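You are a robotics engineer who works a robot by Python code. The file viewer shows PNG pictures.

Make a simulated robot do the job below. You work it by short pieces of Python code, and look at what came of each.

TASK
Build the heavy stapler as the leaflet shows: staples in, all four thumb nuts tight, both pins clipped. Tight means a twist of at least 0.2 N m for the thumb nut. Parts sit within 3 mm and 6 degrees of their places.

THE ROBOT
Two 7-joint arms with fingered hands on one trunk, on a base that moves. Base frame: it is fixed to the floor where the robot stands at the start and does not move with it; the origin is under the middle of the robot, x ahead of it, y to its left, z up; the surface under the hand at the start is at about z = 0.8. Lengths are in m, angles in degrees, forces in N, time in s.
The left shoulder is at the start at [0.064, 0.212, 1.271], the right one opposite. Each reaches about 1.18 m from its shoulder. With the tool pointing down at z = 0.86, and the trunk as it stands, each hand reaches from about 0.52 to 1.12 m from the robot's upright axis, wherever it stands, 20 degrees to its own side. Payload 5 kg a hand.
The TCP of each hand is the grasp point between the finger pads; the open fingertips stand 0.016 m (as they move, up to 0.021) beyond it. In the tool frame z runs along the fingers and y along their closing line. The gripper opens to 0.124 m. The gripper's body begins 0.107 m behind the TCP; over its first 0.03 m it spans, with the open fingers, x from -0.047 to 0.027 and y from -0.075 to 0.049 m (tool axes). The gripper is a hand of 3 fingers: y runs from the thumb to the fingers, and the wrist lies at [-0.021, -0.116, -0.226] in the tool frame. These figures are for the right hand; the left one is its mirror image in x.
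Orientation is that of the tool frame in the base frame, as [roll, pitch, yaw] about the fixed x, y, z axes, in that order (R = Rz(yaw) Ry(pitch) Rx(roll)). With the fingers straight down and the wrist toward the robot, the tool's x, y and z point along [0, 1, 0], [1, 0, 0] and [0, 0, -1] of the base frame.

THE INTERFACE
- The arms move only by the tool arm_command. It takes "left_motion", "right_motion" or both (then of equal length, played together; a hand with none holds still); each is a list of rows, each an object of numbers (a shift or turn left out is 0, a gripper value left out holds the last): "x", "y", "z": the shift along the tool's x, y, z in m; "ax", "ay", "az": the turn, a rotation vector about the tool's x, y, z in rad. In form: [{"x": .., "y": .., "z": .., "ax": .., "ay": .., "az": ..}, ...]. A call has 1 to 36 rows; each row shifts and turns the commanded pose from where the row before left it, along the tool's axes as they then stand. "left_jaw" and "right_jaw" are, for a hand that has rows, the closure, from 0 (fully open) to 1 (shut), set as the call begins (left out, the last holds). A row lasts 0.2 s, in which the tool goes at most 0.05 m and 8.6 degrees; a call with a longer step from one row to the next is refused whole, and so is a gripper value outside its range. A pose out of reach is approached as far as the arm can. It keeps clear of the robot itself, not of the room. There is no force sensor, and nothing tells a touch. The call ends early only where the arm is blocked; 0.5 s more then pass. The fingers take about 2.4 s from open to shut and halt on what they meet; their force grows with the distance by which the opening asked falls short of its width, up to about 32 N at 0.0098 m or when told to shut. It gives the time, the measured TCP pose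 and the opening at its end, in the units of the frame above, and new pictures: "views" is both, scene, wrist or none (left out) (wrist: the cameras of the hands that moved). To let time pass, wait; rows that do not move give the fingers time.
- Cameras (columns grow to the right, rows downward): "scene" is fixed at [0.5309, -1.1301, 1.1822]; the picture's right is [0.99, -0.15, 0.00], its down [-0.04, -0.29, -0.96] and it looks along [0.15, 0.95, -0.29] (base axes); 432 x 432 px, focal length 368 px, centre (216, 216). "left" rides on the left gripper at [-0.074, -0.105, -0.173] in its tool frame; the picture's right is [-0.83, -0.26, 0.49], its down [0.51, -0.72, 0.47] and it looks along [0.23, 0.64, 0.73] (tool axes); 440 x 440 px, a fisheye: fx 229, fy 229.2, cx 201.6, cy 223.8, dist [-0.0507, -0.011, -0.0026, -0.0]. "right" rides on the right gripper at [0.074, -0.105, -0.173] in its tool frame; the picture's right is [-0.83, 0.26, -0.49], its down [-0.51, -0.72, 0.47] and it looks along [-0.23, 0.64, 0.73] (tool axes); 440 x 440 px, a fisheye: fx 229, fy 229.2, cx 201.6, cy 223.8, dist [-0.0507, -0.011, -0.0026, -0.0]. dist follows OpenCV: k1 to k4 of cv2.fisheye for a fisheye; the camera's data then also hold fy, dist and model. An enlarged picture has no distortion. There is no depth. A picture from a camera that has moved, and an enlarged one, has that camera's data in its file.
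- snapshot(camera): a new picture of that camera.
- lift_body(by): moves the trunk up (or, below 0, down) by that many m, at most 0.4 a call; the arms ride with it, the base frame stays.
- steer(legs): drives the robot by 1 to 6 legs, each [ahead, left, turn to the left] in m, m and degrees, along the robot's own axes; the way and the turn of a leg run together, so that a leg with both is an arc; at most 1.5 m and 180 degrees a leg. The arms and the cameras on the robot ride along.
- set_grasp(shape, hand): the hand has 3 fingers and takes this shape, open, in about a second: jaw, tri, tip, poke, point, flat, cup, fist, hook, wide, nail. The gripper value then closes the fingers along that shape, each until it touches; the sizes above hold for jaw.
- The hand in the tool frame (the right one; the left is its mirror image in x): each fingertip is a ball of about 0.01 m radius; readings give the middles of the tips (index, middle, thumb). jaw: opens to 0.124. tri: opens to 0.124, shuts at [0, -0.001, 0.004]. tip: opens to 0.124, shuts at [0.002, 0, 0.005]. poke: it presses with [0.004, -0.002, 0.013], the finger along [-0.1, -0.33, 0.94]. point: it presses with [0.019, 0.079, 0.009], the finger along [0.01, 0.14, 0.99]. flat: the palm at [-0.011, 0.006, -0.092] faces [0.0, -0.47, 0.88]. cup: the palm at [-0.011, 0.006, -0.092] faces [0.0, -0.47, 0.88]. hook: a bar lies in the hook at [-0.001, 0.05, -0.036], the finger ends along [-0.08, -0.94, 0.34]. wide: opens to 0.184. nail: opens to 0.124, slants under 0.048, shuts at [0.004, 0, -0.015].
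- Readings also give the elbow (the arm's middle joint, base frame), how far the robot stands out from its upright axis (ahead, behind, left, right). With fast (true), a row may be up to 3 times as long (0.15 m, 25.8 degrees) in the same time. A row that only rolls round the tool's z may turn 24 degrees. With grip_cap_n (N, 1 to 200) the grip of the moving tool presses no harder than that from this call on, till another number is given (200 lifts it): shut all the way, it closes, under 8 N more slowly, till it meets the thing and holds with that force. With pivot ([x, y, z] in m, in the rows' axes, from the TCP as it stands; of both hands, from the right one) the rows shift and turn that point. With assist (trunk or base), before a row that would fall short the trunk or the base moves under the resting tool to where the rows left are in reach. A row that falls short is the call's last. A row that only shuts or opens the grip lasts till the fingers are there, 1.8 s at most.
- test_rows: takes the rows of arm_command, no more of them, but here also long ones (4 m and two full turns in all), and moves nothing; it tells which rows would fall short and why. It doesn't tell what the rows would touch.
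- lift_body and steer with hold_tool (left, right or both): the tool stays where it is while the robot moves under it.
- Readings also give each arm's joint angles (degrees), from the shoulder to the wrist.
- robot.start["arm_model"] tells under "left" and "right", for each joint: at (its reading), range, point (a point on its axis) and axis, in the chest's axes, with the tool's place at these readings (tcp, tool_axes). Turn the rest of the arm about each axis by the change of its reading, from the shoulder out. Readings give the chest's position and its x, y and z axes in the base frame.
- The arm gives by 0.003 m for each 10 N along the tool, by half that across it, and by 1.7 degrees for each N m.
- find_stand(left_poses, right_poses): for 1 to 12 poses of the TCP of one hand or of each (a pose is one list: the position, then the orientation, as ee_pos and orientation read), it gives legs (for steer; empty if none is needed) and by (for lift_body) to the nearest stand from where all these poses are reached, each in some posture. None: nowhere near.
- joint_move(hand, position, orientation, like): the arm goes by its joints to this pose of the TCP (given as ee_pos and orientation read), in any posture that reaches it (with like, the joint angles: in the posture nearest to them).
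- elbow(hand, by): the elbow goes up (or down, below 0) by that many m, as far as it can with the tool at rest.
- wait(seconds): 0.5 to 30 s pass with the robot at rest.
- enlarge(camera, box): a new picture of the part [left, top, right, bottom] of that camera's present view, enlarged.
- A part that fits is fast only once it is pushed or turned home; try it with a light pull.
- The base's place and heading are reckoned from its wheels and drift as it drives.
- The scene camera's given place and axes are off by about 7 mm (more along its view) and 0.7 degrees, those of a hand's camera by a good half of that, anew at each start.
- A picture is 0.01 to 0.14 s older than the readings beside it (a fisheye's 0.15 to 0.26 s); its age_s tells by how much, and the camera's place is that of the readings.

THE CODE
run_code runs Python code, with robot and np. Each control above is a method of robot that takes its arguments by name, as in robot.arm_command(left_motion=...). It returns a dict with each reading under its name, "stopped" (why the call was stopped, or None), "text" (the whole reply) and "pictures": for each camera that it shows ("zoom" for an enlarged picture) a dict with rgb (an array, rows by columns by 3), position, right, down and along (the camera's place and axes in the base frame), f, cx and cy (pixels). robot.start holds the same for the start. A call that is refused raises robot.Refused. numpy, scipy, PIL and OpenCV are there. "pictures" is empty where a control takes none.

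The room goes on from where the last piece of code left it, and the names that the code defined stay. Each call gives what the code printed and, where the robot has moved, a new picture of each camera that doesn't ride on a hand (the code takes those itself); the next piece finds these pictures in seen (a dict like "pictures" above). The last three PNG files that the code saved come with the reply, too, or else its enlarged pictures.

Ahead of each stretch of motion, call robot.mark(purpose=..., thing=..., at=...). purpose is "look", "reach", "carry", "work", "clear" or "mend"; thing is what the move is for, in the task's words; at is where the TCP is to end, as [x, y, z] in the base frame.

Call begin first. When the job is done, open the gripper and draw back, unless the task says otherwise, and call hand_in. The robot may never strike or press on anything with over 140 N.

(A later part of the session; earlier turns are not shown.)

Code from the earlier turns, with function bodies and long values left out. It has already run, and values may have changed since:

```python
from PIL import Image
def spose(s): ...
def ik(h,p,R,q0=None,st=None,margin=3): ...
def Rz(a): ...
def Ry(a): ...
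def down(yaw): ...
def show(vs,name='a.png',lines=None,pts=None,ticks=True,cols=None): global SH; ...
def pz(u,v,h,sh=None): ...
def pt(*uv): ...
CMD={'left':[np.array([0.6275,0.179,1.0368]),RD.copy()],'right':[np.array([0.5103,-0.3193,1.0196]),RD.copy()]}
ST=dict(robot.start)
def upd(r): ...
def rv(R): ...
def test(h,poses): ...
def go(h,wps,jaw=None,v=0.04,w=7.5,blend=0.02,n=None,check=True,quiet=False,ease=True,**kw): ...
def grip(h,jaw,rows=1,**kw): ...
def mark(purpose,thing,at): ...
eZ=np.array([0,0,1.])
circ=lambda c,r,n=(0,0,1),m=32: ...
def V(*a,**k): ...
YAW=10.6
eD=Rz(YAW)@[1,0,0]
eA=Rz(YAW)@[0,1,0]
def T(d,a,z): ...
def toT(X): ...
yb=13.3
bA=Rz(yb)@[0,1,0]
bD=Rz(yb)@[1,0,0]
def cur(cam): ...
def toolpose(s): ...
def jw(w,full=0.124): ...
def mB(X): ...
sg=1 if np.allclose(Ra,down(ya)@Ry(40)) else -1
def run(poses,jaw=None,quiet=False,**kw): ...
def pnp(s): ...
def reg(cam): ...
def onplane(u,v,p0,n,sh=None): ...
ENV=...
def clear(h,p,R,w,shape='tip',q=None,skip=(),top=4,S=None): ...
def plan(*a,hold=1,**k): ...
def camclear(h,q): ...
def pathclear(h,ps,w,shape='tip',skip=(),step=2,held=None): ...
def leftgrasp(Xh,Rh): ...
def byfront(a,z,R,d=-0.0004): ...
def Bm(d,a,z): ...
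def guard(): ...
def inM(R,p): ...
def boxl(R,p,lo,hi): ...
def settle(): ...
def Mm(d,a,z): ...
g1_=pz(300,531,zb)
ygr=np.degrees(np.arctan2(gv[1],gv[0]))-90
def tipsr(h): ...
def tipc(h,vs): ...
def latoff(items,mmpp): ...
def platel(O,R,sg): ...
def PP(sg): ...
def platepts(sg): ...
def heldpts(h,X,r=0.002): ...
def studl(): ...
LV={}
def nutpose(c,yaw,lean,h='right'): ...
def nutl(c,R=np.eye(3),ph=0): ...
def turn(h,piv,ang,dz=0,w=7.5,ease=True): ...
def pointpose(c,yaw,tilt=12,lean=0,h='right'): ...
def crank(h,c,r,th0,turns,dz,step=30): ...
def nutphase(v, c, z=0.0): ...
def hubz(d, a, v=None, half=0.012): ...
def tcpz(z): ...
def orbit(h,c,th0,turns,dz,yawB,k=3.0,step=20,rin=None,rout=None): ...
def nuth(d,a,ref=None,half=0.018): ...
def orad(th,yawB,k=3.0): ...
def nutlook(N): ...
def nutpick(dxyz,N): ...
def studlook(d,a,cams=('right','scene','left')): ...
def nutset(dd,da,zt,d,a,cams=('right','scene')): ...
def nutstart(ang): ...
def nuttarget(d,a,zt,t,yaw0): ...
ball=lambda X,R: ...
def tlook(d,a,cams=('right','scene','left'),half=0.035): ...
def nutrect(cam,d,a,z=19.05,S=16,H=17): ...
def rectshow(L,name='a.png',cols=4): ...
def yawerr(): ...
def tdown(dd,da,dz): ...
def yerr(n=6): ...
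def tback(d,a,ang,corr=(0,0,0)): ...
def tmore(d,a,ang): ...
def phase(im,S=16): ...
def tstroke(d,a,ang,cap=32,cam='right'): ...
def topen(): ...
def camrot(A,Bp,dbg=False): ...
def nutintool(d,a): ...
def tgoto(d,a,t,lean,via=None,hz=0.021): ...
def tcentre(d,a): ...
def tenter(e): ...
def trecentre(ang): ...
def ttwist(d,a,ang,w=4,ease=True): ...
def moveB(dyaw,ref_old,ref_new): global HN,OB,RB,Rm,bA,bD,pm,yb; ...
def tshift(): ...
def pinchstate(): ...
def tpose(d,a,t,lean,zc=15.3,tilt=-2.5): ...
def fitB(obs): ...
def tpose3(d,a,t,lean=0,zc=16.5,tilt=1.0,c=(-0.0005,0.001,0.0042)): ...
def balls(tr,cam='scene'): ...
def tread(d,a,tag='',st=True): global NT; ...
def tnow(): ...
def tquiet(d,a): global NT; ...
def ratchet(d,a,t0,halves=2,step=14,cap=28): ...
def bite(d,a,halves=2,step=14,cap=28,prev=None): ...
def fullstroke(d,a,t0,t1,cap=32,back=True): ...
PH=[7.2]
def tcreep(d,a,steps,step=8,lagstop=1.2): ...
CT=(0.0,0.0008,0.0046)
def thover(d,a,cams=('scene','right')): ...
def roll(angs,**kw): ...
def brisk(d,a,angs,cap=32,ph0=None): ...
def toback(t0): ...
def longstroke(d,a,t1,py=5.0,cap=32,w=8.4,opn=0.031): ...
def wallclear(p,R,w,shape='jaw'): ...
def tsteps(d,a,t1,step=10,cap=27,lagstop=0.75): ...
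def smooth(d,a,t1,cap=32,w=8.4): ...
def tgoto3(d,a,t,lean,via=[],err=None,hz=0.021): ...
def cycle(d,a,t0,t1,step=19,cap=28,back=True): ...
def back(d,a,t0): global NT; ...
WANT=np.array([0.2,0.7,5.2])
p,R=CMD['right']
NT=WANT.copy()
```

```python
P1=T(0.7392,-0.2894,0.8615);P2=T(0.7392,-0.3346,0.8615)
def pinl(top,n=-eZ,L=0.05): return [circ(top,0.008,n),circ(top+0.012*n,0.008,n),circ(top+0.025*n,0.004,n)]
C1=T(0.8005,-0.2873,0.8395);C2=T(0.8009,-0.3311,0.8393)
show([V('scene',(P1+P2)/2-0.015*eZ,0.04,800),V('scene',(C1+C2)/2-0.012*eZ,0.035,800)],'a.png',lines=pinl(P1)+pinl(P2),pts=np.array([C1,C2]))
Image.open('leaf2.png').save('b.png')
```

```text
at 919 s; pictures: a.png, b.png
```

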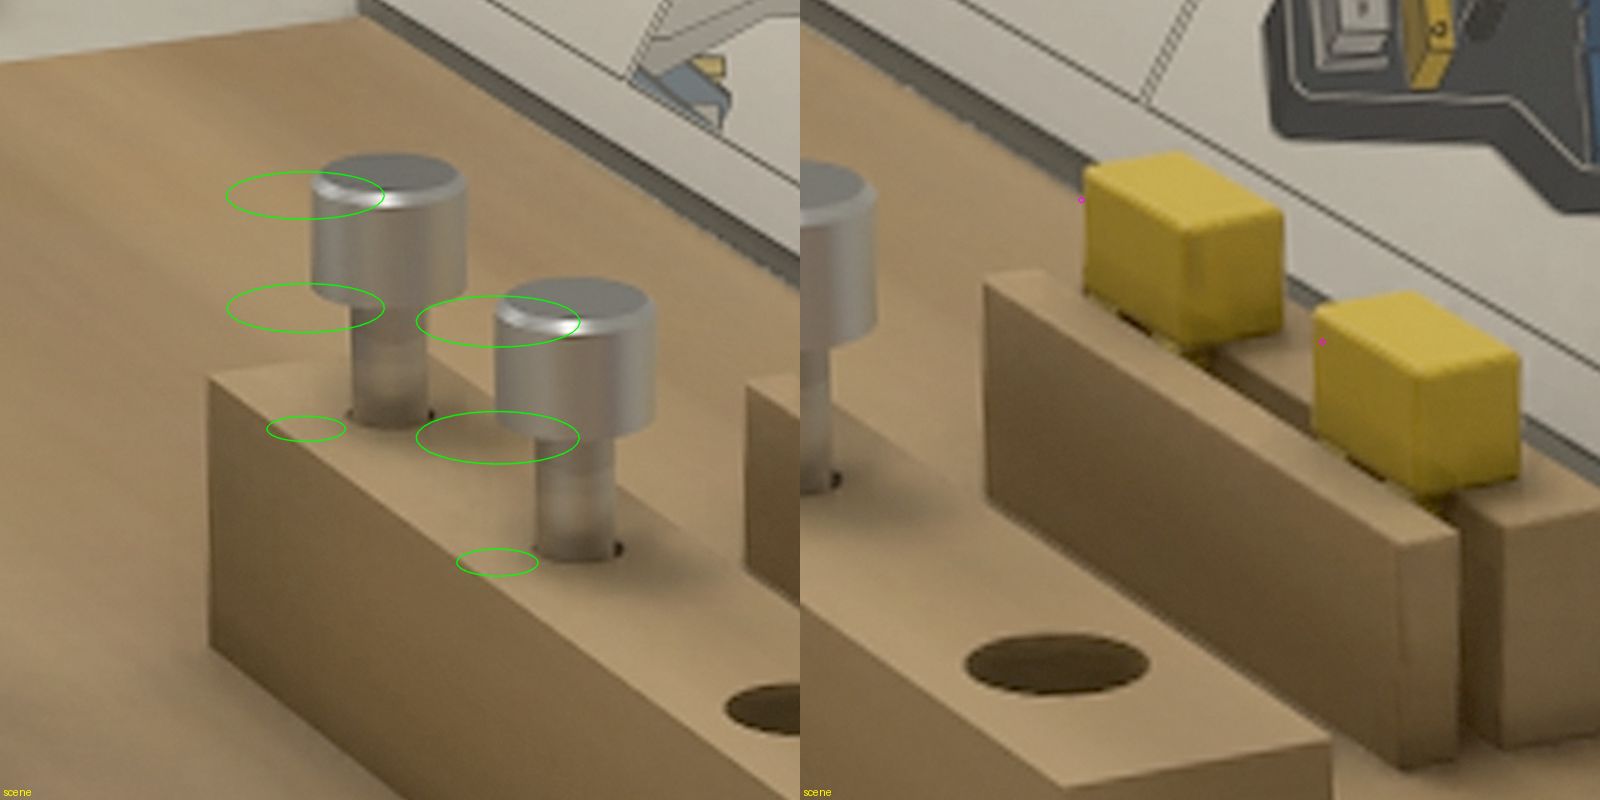

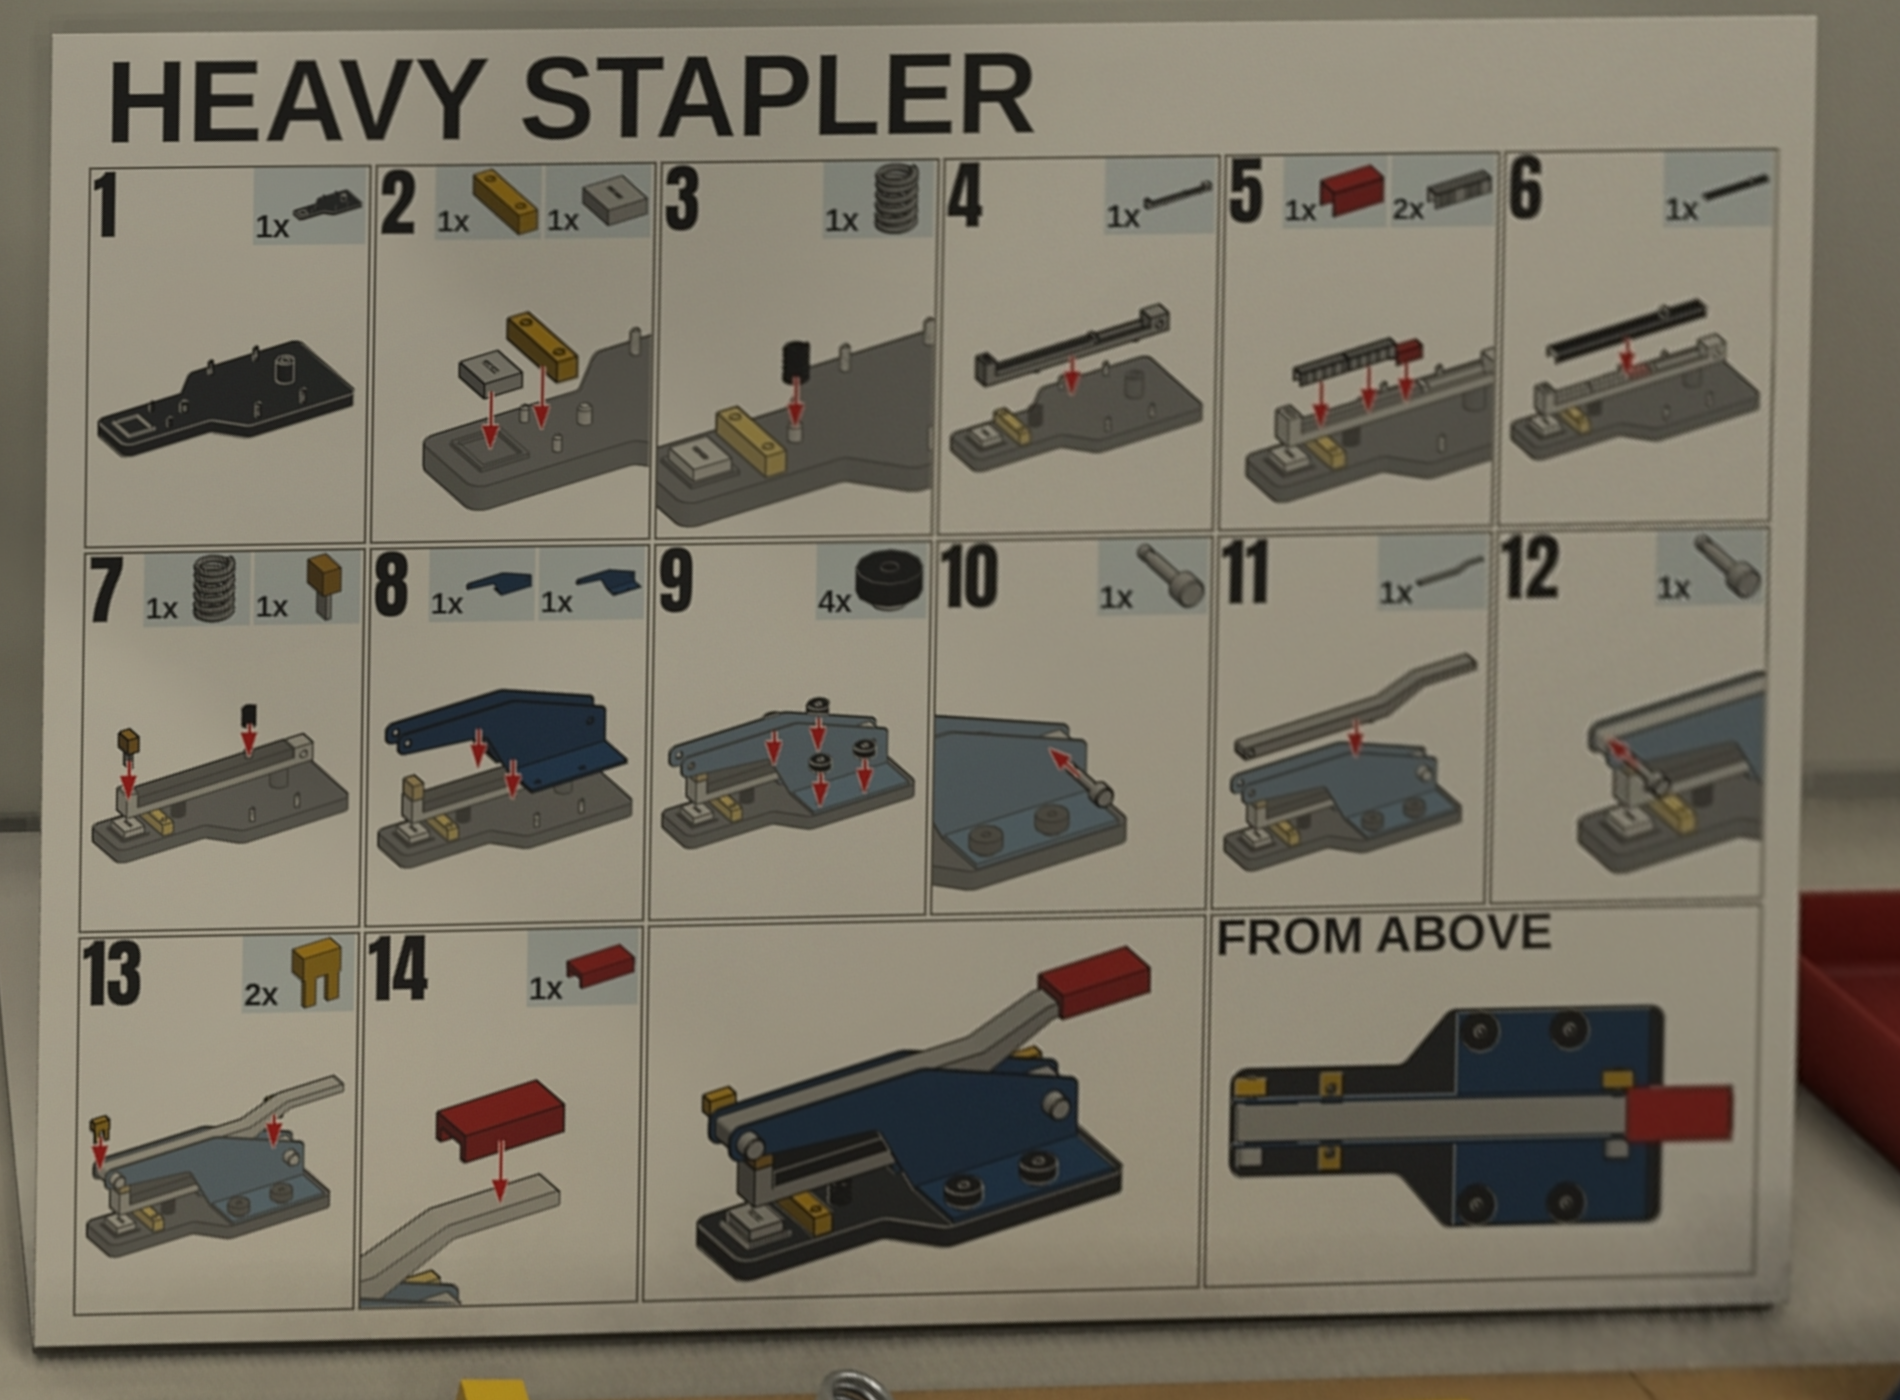

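```python
print('pins',toT(pz(389,172,0.8615)),toT(pz(575,298,0.8615)),'clips',toT(pz(1183,190,0.8395)),toT(pz(1417,333,0.8393)))
print(LV,g1_,ygr)
Lp=np.array(list(LV.values()))
show([V('scene',LV['n0'],0.05,640),V('scene',LV['n3']+0.02*eA,0.06,640),V('scene',g1_+0.02*eA+0.01*eD,0.05,640)],'a.png',pts=np.r_[Lp,[g1_]])
```

```text
pins [ 0.7502 -0.2858  0.8615] [ 0.7492 -0.3312  0.8615] clips [ 0.8098 -0.289   0.8395] [ 0.8092 -0.3328  0.8393]
{'n0': array([ 0.6755, -0.3447,  0.8346]), 'f0': array([ 0.6982, -0.3404,  0.8349]), 'n1': array([ 0.7118, -0.533 ,  0.8327]), 'f1': array([ 0.7336, -0.5285,  0.8332]), 'n2': array([ 0.7215, -0.583 ,  0.8511]), 'f2': array([ 0.7426, -0.578 ,  0.8521]), 'n3': array([ 0.7352, -0.6566,  0.8504]), 'f3': array([ 0.7574, -0.6519,  0.8514]), 'hole': array([ 0.6779, -0.3447,  0.8234]), 'b0': array([ 0.6764, -0.3362,  0.8159]), 'b1': array([ 0.7121, -0.537 ,  0.8175]), 'b2': array([ 0.721 , -0.5873,  0.8421]), 'b3': array([ 0.7339, -0.66  ,  0.8435]), 'holetop': array([ 0.6778, -0.3438,  0.8277]), 'holebot': array([ 0.6782, -0.3459,  0.8192])} [ 0.6438 -0.5033  0.807 ] 24.430995987849286
at 919 s; pictures: a.png
```

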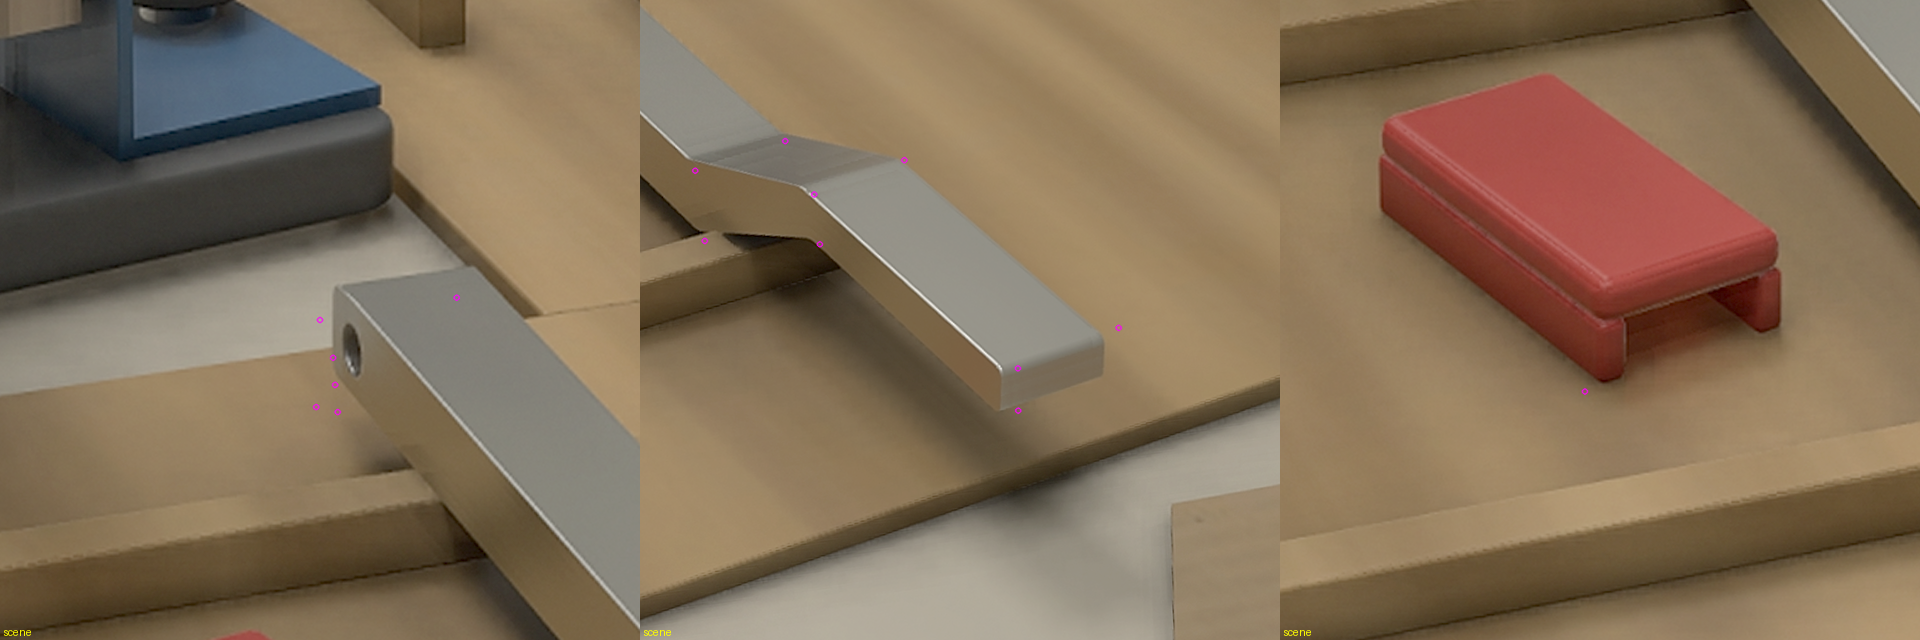

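```python
old=[LV['n0'],LV['f0'],LV['n3'],LV['f3'],LV['n1'],g1_,P1,P2]
new=[pz(338,287,0.8346),pz(474,266,0.8349),pz(1001,368,0.8504),pz(1103,336,0.8514),pz(690,158,0.8327),pz(1605,383,0.807),T(0.7502,-0.2858,0.8615),T(0.7492,-0.3312,0.8615)]
A_=np.array(old)[:,:2];Bq=np.array(new)[:,:2];ca,cb=A_.mean(0),Bq.mean(0);H=(A_-ca).T@(Bq-cb);ang=np.degrees(np.arctan2(H[0,1]-H[1,0],H[0,0]+H[1,1]))
print(ang,(cb-ca)*1000,(((A_-ca)@Rz(ang)[:2,:2].T+cb-Bq)*1000).round(1))
DB=Rz(ang);Xo,Xn=np.r_[ca,0],np.r_[cb,0];fB=lambda X:Xn+(X-Xo)@DB.T
for k in['boardL','boardR','pinholder','pin1','pin2','clipholder','clip1','clip2','fence','batten1','batten2','grip','lever']:
    ENV[k]=(lambda g,Xo=Xo,Xn=Xn,DB=DB:(lambda X:g(Xo+(X-Xn)@DB)))(ENV[k])
LV={k:fB(v) for k,v in LV.items()};g1_=fB(g1_);ygr+=ang;P1,P2,C1,C2=fB(P1),fB(P2),fB(C1),fB(C2);YBD=YAW+ang
print(P1,P2,C1,C2,'board far-left corner moved',(fB(T(0.85,-0.07,0.8))-T(0.85,-0.07,0.8))*1000)
BC=np.array([0.0008,-0.002,0.0042])
def pinpick(top,yaw,lean,depth=0.0062):
    R=down(yaw)@Ry(sg*lean);return top-depth*eZ-R@BC,R
def pinins(a,z,dhead,lean,t=0):
    R=down(yb+90+t)@Ry(sg*lean);return Bm(dhead,a,z)-R@BC,R
q0=ST['right_joint angles']
for li in(45,55,65):
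    for yaw in(10,30,50):
        p,R=pinpick(P2,yaw,li-90);q,e,an=ik('right',p,R,q0)
        print('pick',li-90,yaw,np.round(q),round(e,1),camclear('right',q),clear('right',p,R,0.03,q=q,skip=('pin2',),top=3))
    for (a,z) in((-89.4,35.2),(148,78.3)):
      for dh in(-70,-27):
        p,R=pinins(a,z,dh,li);q,e,an=ik('right',p,R,q0)
        print('  ins',li,a,dh,np.round(q),round(e,1),camclear('right',q),clear('right',p,R,0.016,q=q,top=3))
```

```text
-1.4764660107279313 [3.3949 5.3546] [[ 0.2 -6. ]
 [ 0.2 -6.2]
 [ 0.2  3.9]
 [ 1.3  6.2]
 [-0.1  0. ]
 [-2.2  5.4]
 [ 0.3 -1.7]
 [ 0.1 -1.6]]
[ 0.7902 -0.1447  0.8615] [ 0.7974 -0.1893  0.8615] [ 0.8504 -0.1329  0.8395] [ 0.8578 -0.1761  0.8393] board far-left corner moved [16.4675  1.9743  0.    ]
pick -45 10 [ 93.  55. -91.  85. 125. -23.   3.] 0.0 89 [(11.1, 'pinholder'), (20.7, 'clip2'), (27.2, 'clipholder')]
pick -45 30 [ 87.  47. -77.  70. 131. -50. -19.] 0.0 68 [(10.2, 'pinholder'), (20.0, 'clip2'), (25.7, 'pin1')]
pick -45 50 [ 90.  36. -76.  52. 133. -73. -35.] 0.0 39 [(8.8, 'pinholder'), (16.7, 'pin1'), (22.2, 'clip2')]
  ins 45 -89.4 -70 [  88.   79.  -94.  122.  120.  -21. -120.] 0.0 85 [(7.9, 'nutA'), (16.1, 'base'), (22.7, 'plateA')]
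  ins 45 -89.4 -27 [  88.   74.  -92.  117.  118.  -23. -116.] 0.0 84 [(1.0, 'plateA'), (5.2, 'mag'), (5.9, 'cover')]
  ins 45 148 -70 [ 87.  60. -94. 140.  35. -31. -28.] 0.0 81 [(44.0, 'plateA'), (47.8, 'driver'), (54.1, 'mag')]
  ins 45 148 -27 [ 90.  56. -93. 135.  41. -30. -31.] 0.0 80 [(1.0, 'plateA'), (7.0, 'driver'), (21.0, 'mag')]
pick -35 10 [ 109.   53. -112.   89.  113.  -16.   18.] 0.0 93 [(11.3, 'pinholder'), (21.7, 'clip2'), (27.3, 'clipholder')]
pick -35 30 [ 96.  49. -90.  77. 127. -41. -16.] 0.0 75 [(10.4, 'pinholder'), (21.8, 'clip2'), (25.8, 'pin1')]
pick -35 50 [ 95.  41. -86.  62. 133. -62. -36.] 0.0 51 [(8.9, 'pinholder'), (16.7, 'pin1'), (24.6, 'clip2')]
  ins 55 -89.4 -70 [  52.   79.  -60.  122.  128.  -18. -138.] 0.0 91 [(8.0, 'nutA'), (16.1, 'base'), (22.8, 'plateA')]
  ins 55 -89.4 -27 [  64.   75.  -69.  118.  124.  -19. -133.] 0.0 89 [(1.2, 'plateA'), (5.4, 'mag'), (5.8, 'cover')]
  ins 55 148 -70 [ 67.  61. -77. 141.  25. -29. -36.] 0.0 81 [(44.2, 'plateA'), (48.0, 'driver'), (54.3, 'mag')]
  ins 55 148 -27 [ 69.  57. -76. 136.  31. -30. -40.] 0.0 80 [(1.2, 'plateA'), (7.2, 'driver'), (21.0, 'mag')]
pick -25 10 [100.  54. -96.  93.  77. -30.  42.] 0.0 99 [(11.4, 'pinholder'), (22.4, 'clip2'), (27.3, 'clipholder')]
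pick -25 30 [ 105.   50. -102.   83.  118.  -33.   -8.] 0.0 82 [(10.6, 'pinholder'), (22.9, 'clip2'), (25.9, 'pin1')]
pick -25 50 [101.  44. -95.  71. 129. -52. -35.] 0.0 60 [(9.1, 'pinholder'), (16.8, 'pin1'), (26.7, 'clip2')]
  ins 65 -89.4 -70 [  16.   70.  -22.  121.  126.  -22. -150.] 0.0 92 [(8.0, 'nutA'), (16.1, 'base'), (22.9, 'plateA')]
  ins 65 -89.4 -27 [  32.   69.  -35.  118.  125.  -21. -147.] 0.0 92 [(1.4, 'plateA'), (5.6, 'mag'), (5.7, 'cover')]
  ins 65 148 -70 [ 109.   55. -132.  140.  138.   33. -149.] 0.0 101 [(44.4, 'plateA'), (48.2, 'driver'), (54.4, 'mag')]
  ins 65 148 -27 [ 112.   51. -131.  136.  139.   32. -145.] 0.0 102 [(1.4, 'plateA'), (7.3, 'driver'), (21.1, 'mag')]
at 919 s; pictures: none, as the robot has not moved
```

```python
P1=T(0.7502,-0.2858,0.8615)*0.5+P1*0.5;P2=T(0.7492,-0.3312,0.8615)*0.5+P2*0.5
pP,RP=pinpick(P2,18,-45);p0,R0=CMD['right']
Rmid=down(yb+55)@Ry(sg*-20)
wr=[(p0+0.022*eZ,None,0.015),(Bm(-50,-80,95),R0),(Bm(60,-110,130),Rmid),(pP+0.085*eZ-0.01*eD,RP)]
psr=plan('right',wr,0.04,7.5,0.025,None);_=pathclear('right',psr,0.034,shape='jaw',step=1);print(test('right',psr))
print('open there',clear('right',pP+0.085*eZ-0.01*eD,RP,0.124))
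pl,Rl=CMD['left']
psl=[(pl,Rl)]*3+plan('left',[(pl-0.03*Rl[:,2],None,0.012),(pl-0.125*Rl[:,2],None,0.025)],0.04,7.5,0.005,None);print(test('left',psl),len(psl),len(psr))
mark('reach','pin',pP)
run({'right':psr,'left':psl},{'left':jw(0.055)},grip_cap_n=20)
upd(robot.set_grasp(shape='tip',hand='right'))
settle();reg('right');reg('left')
show([V('right',P2-0.01*eZ,0.04,640),V('scene',P2-0.01*eZ,0.04,640),V('left',Bm(0,140,70),0.035,640),V('scene',Bm(0,140,75),0.035,640),V('left',Bm(-54,0,19),0.03,640),V('scene',Bm(0,-90,35),0.035,640)],'a.png',lines=pinl(P2))
print('near-front phase',phase(nutrect('left',-54,0)),phase(nutrect('scene',-54,0)))
```

```text
right 18 rows; ik err 0.0 end q [ 67.  46. -39.  87.  95. -57.  13.] cam 84 [('nutA', (0.0, 0)), ('plateA', (4.6, 0)), ('cover', (10.3, 0)), ('spring2', (17.3, 2))]
True
open there [(86.0, 'plateB'), (87.0, 'pin2'), (87.6, 'leaflet'), (91.1, 'pin1')]
True 12 18
right t=922.5 cmd [ 0.7905 -0.1931  0.9427] meas-cmd mm [ 1.   2.8 -0.9] deg [ 0.39  0.42 -0.32] w 0.0347 q [106.6, 55.1, -102.0, 86.3, 139.5, -30.2, -6.5]
left t=922.5 cmd [0.5464 0.0808 0.9878] meas-cmd mm [-0.6 -1.4  0.7] deg [ 0.27  0.19 -0.41] w 0.0531 q [92.1, 68.8, -90.3, 142.2, 21.2, -47.1, 121.4]
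right leaf pts 91 true-cmd mm [ 1.6  3.6 -1.2] deg [ 0.42  0.21 -0.35]
left leaf pts 111 true-cmd mm [-0.3 -1.5  0.3] deg [ 0.28  0.13 -0.36]
near-front phase (np.float64(3.9), array([  3.,  -2., 205.]), -110) (np.float64(25.7), array([ -9.,  37., 204.]), -52)
at 924 s; pictures: scene, a.png
```

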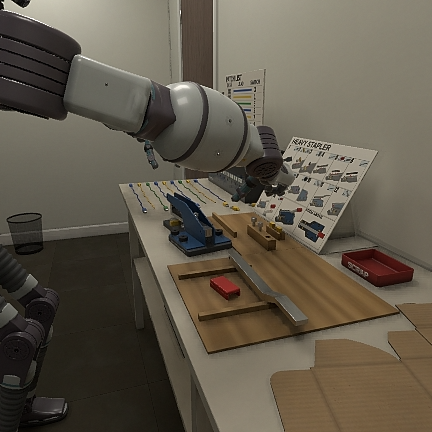

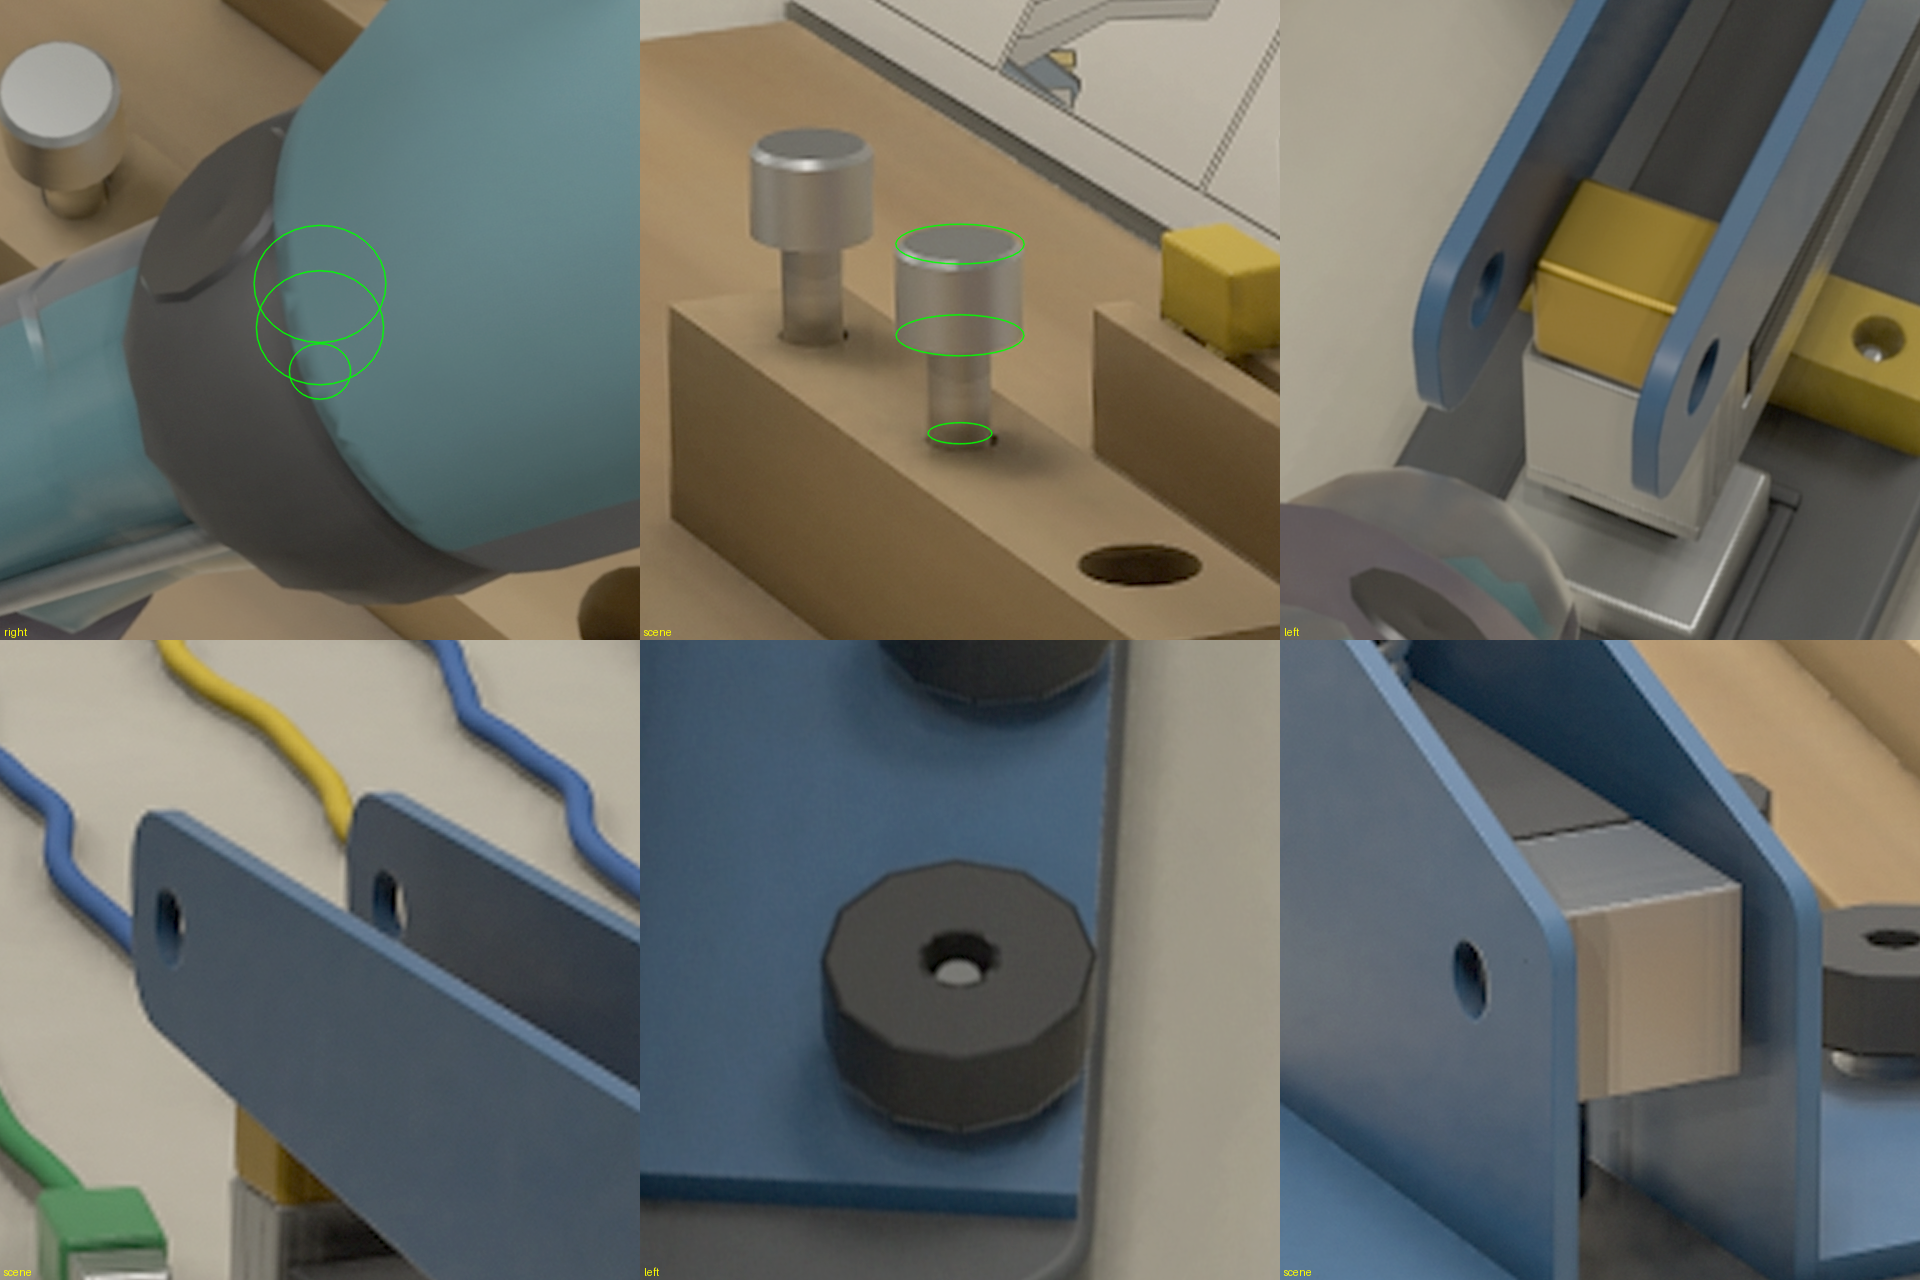

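```python
for nm,a_,b_ in[('near front hole',(1703,375),(170,928)),('far front hole inner',(1486,287),(388,905))]:
    r_=pt(a_,b_);print(nm,mB(r_[0]),r_[1])
print('rear hole',mB(onplane(1472,980,Bm(-15,0,0),bD)))
r_=pt((60,90),(811,144));print(r_,P1);dP=r_[0]-P1
P1=r_[0];P2=pz(959,243,P1[2]);print(P2)
pP,RP=pinpick(P2,18,-45);ERR=np.array([0.0014,0.0033,-0.001])
hov=pP-ERR+0.02*eZ
ps=[(CMD['right'][0]+(hov-CMD['right'][0])*s,RP) for s in (1-np.cos(np.linspace(0,np.pi,11)[1:]))/2]
_=pathclear('right',ps,0.03,step=1)
run({'right':ps},{'right':jw(0.027)},grip_cap_n=12)
settle();reg('right');tr=tipsr('right');print(ST['right_fingertips'],'mid-target',(((tr[0]+tr[2])/2-(P2-0.0062*eZ))*1000).round(1))
def balls2(tr,cam='scene'):
    o=spose(cur(cam))[1];return [circ(x,r,(x-o)/np.linalg.norm(x-o)) for x,r in((tr[0],0.009),(tr[2],0.0105))]
show([V('right',P2+0.002*eZ,0.035,800),V('scene',P2+0.002*eZ,0.035,800)],'a.png',lines=pinl(P2)+balls2(tr),pts=tr[[0,2]])
```

```text
near front hole [-14.9 147.1  78.3] [0.0, 0.0]
far front hole inner [ 10.5 146.3  78.7] [0.0, 0.0]
rear hole [-15.  -88.8  34.7]
(array([ 0.7892, -0.147 ,  0.8628]), [0.0002, 0.0002]) [ 0.7901 -0.1438  0.8615]
[ 0.7963 -0.1919  0.8628]
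right 10 rows; ik err 0.0 end q [ 64.  44. -40.  81.  97. -54.   5.] cam 80 [('pin2', (12.1, 9)), ('pinholder', (32.8, 9)), ('pin1', (36.8, 9))]
right t=926.3 cmd [ 0.7979 -0.1979  0.88  ] meas-cmd mm [ 1.5  4.3 -1.6] deg [ 0.41  0.35 -0.19] w 0.0276 q [98.3, 53.0, -96.1, 81.2, 139.4, -30.8, -11.7]
right leaf pts 103 true-cmd mm [ 1.3  4.2 -1.5] deg [ 0.42  0.19 -0.35]
[[0.0028, 0.0232, 0.005], [-0.0132, -0.0037, -0.0578], [0.0004, -0.0244, 0.0028]] mid-target [ 1.2  1.7 20.3]
at 927 s; pictures: scene, a.png
```

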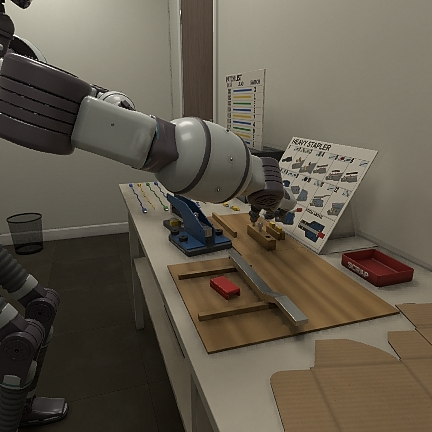

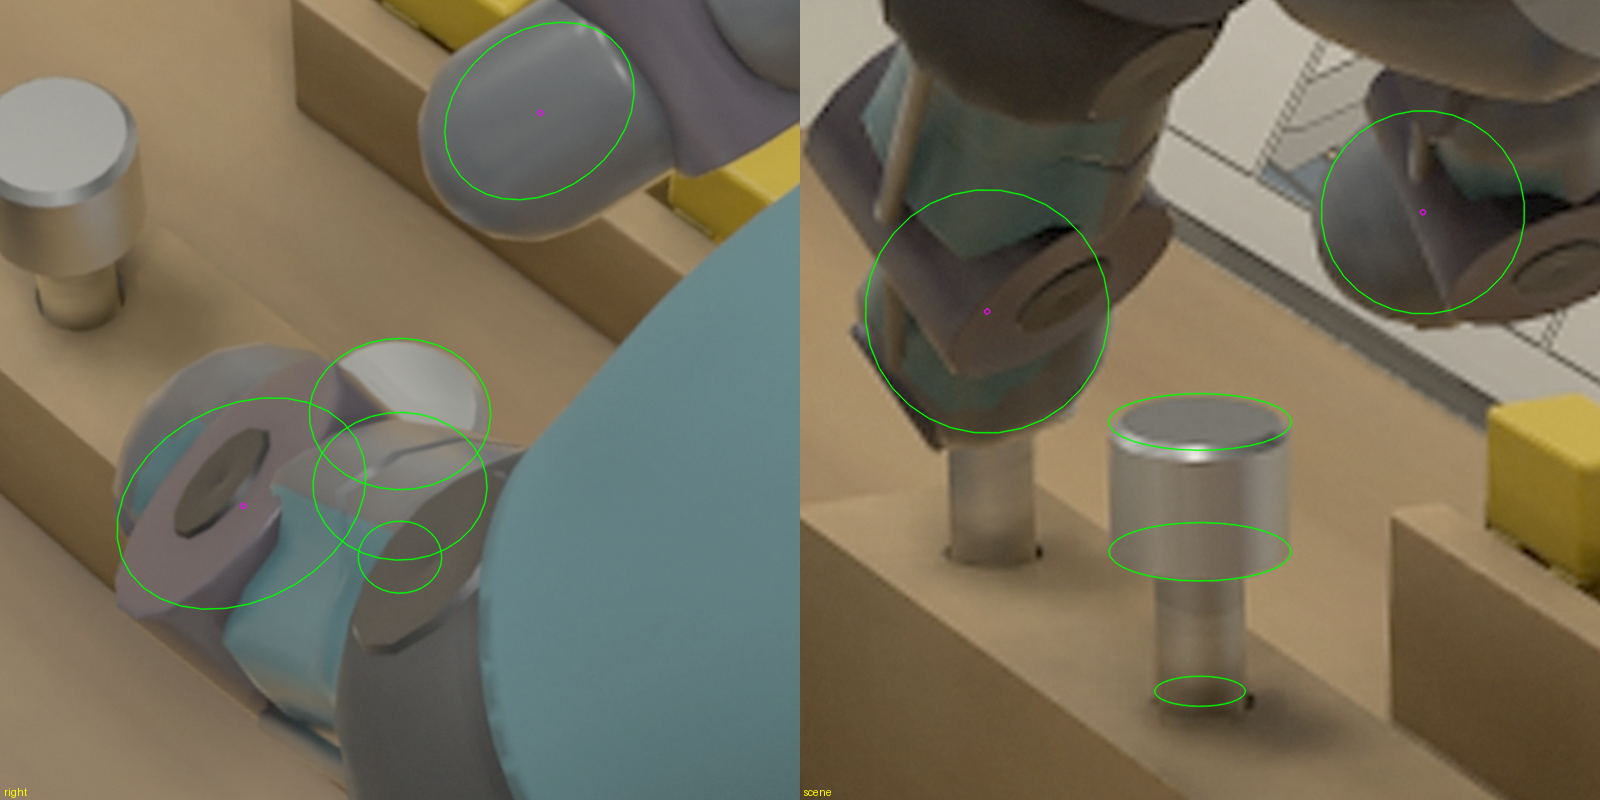

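```python
u=np.array([np.cos(np.radians(18)),np.sin(np.radians(18)),0]);v_=np.array([-u[1],u[0],0])
p=CMD['right'][0];g=p+(-1.2*u-2.0*v_)/1000-0.0195*eZ
go('right',[(g+0.01*eZ,None,0.008),(g,None,0.005)],blend=0,quiet=True)
grip('right',1,grip_cap_n=7,quiet=True);settle();print(ST['right_fingertips'],ST['right_gripper_width'])
reg('right');tr=tipsr('right');print('mid-target',(((tr[0]+tr[2])/2-(P2-0.0062*eZ))*1000).round(1))
show([V('right',P2-0.006*eZ,0.03,800),V('scene',P2-0.006*eZ,0.03,800)],'a.png',lines=pinl(P2),pts=tr[[0,2]])
```

```text
[[0.0031, 0.0161, 0.0057], [-0.0129, -0.0046, -0.0683], [-0.0005, -0.0149, 0.0042]] 0.0101
right leaf pts 106 true-cmd mm [ 1.9  3.4 -1.2] deg [ 0.42  0.21 -0.35]
mid-target [ 2.2 -0.5  0.2]
at 930 s; pictures: scene, a.png
```

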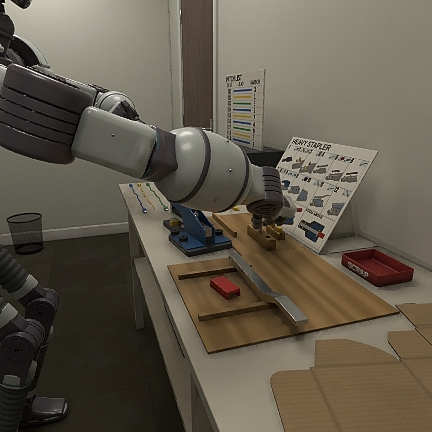

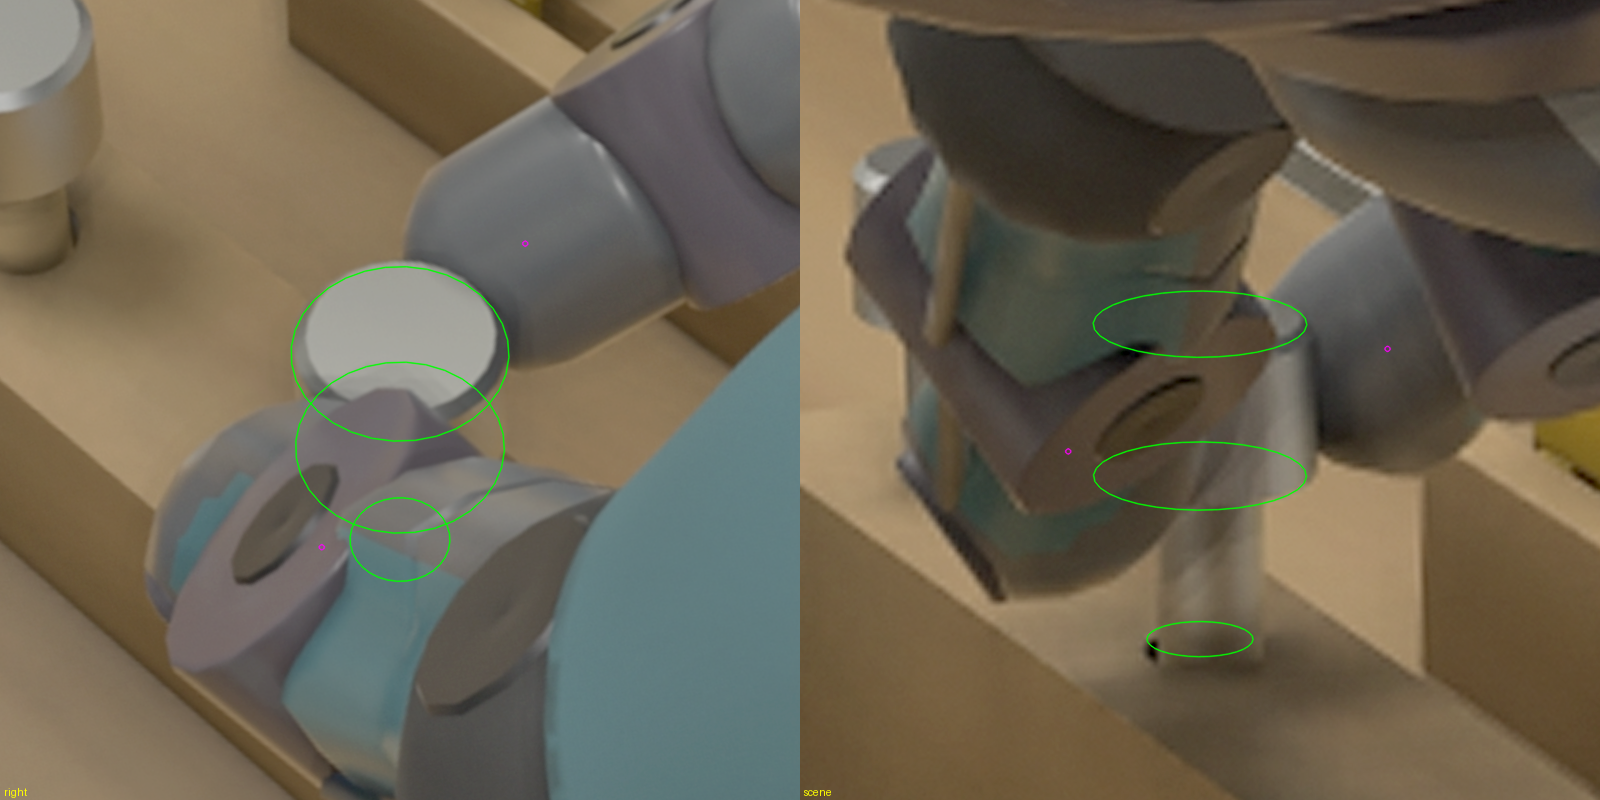

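```python
mark('carry','pin',Bm(-27,-89,35))
p=CMD['right'][0]
go('right',[(p+0.03*eZ-0.0004*u,None,0.007),(p+0.05*eZ,None,0.012)],blend=0.002,quiet=True)
settle();reg('right');print(ST['right_fingertips'],ST['right_gripper_width'])
Pn=P2+0.05*eZ
show([V('right',Pn-0.02*eZ,0.04,640),V('scene',Pn-0.025*eZ,0.035,640),V('left',Pn-0.025*eZ,0.04,640)],'a.png',lines=pinl(Pn))
```

```text
right leaf pts 96 true-cmd mm [ 2.6  3.3 -2. ] deg [ 0.42  0.2  -0.34]
[[0.0031, 0.0161, 0.0057], [-0.0133, -0.0026, -0.0709], [-0.0005, -0.0149, 0.0042]] 0.01
at 933 s; pictures: scene, a.png
```

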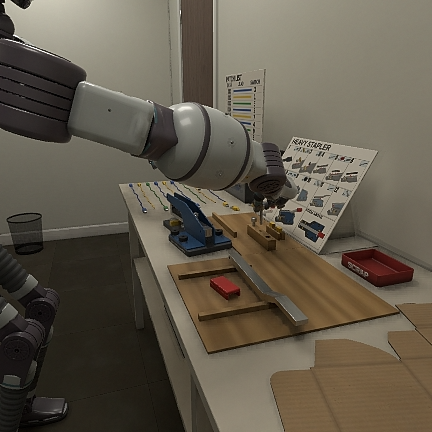

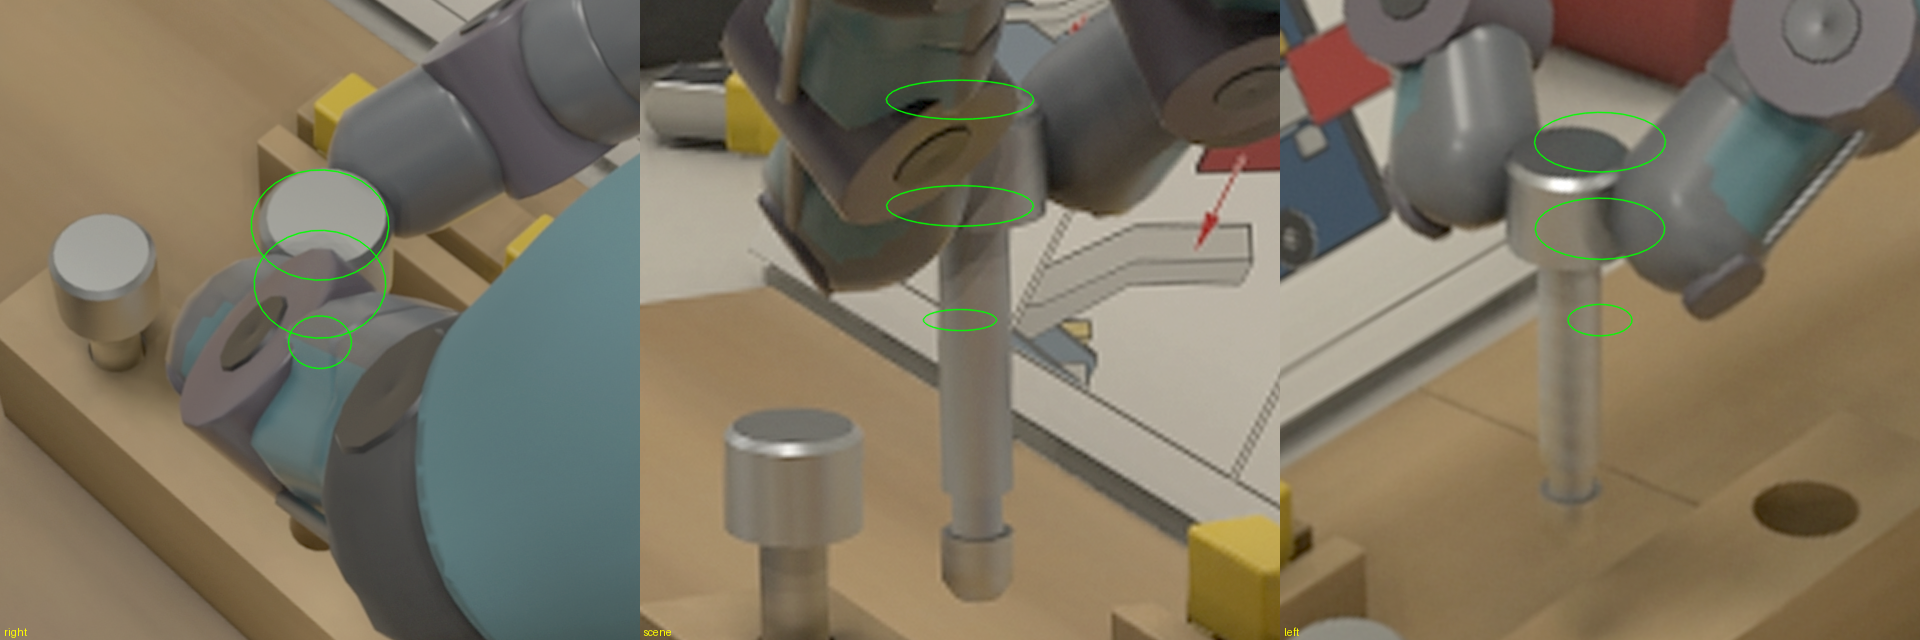

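```python
Ht=pt((326,218),(1570,152));print(Ht,Pn)
Gv=pt((977,533),(1570,490));print('groove end',Gv,(Gv[0]-Ht[0])*1000)
Ht=Ht[0];ax=np.array([0,0,-1.]);ax=0.5*ax+0.5*(Gv[0]-Ht)/np.linalg.norm(Gv[0]-Ht);ax/=np.linalg.norm(ax);print(ax)
def pinl(top,n=-eZ): return [circ(top+s*n,r,n) for s,r in((0.001,0.008),(0.0123,0.008),(0.0443,0.004),(0.0496,0.004),(0.0565,0.003))]
ENV.pop('pin2',None)
def frame(ax,y):
    y=y-ax*(y@ax);y/=np.linalg.norm(y);return np.c_[ax,y,np.cross(ax,y)]
Rp=frame(ax,CMD['right'][1][:,1]);PIN=((Ht-CMD['right'][0])@CMD['right'][1],CMD['right'][1].T@Rp)
def pinpose(dtip,a,z,axis=None):
    axis=bD if axis is None else axis;R=frame(axis,bA)@PIN[1].T;return Bm(dtip,a,z)-0.0565*axis-R@PIN[0],R
held=heldpts('right',np.array([Ht+s*ax for s in np.linspace(0.008,0.053,10)]),0.004)
pH,RH=pinpose(-22,-89,35);p0,R0=CMD['right']
ERR=np.array([0.0,0.002,0.0005])
wps=[(p0+0.04*eZ-0.02*eD,down(30)@Ry(sg*-35)),(Bm(40,-125,150),down(65)@Ry(sg*0)),(Bm(-70,-105,105),down(100)@Ry(sg*32)),(pH-ERR-0.012*bD+0.025*eZ,RH),(pH-ERR,RH,0.01)]
ps=plan('right',wps,0.04,7.5,0.02,None);_=pathclear('right',ps,0.011,held=held,step=1);print(test('right',ps))
print(np.degrees(rv(RH@(down(yb+90)@Ry(sg*45)).T)))
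```

```text
(array([ 0.7989, -0.1899,  0.9106]), [0.0006, 0.0006]) [ 0.7963 -0.1919  0.9128]
groove end (array([ 0.7991, -0.1893,  0.8624]), [0.0002, 0.0002]) [  0.1896   0.5247 -48.2449]
[ 0.002   0.0054 -1.    ]
right 23 rows; ik err 0.0 end q [  34.   73.  -33.  122.  104.  -35. -110.] cam 74 [('plateA', (6.8, 21)), ('mag', (10.8, 21)), ('cover', (16.1, 21)), ('pinholder', (22.9, 0))]
True
[ 0.0906 -0.2453 -0.2034]
at 933 s; pictures: scene
```

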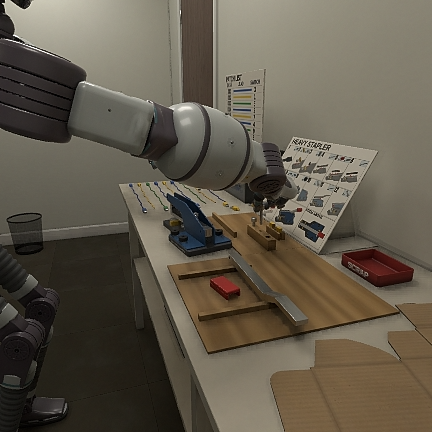

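```python
pt_,Rt_=toolpose(cur('right'));PIN=((Ht-pt_)@Rt_,Rt_.T@Rp);print(PIN[0]*1000)
pH,RH=pinpose(-22,-89,35);ERR=np.array([0.002,0.004,-0.001])
wps=[(p0+0.04*eZ-0.02*eD,down(30)@Ry(sg*-35)),(Bm(40,-125,150),down(65)@Ry(sg*0)),(Bm(-70,-105,105),down(100)@Ry(sg*32)),(pH-ERR-0.012*bD+0.025*eZ,RH),(pH-ERR,RH,0.01)]
go('right',wps)
settle();reg('right');reg('left');print(ST['right_fingertips'])
HR=Bm(-15,-89,35)
def pinnow():
    p,R=toolpose(cur('right'));return p+R@PIN[0],(R@PIN[1])[:,0]
h_,n_=pinnow();print(mB(h_),mB(h_+0.0565*n_))
show([V('right',HR-0.02*bD,0.035,640),V('scene',HR-0.025*bD,0.04,640),V('left',HR-0.025*bD,0.04,640)],'a.png')
```

```text
[6.4599 1.0752 3.4941]
right t=938.1 cmd [ 0.5666 -0.2491  0.8613] meas-cmd mm [ 1.9  4.6 -1.4] deg [ 0.35  0.34 -0.33] w 0.01 q [94.5, 79.2, -101.7, 121.8, 123.8, -19.9, -122.2]
right leaf pts 108 true-cmd mm [ 0.9  4.8 -0.7] deg [ 0.35  0.32 -0.41]
left leaf pts 115 true-cmd mm [-0.2 -1.2  0.4] deg [ 0.27  0.13 -0.37]
[[0.0031, 0.0161, 0.0057], [-0.0133, -0.0026, -0.0709], [0.0009, -0.0144, 0.0045]]
[-79.3 -87.8  35.4] [-22.8 -88.2  35.2]
at 939 s; pictures: scene, a.png
```

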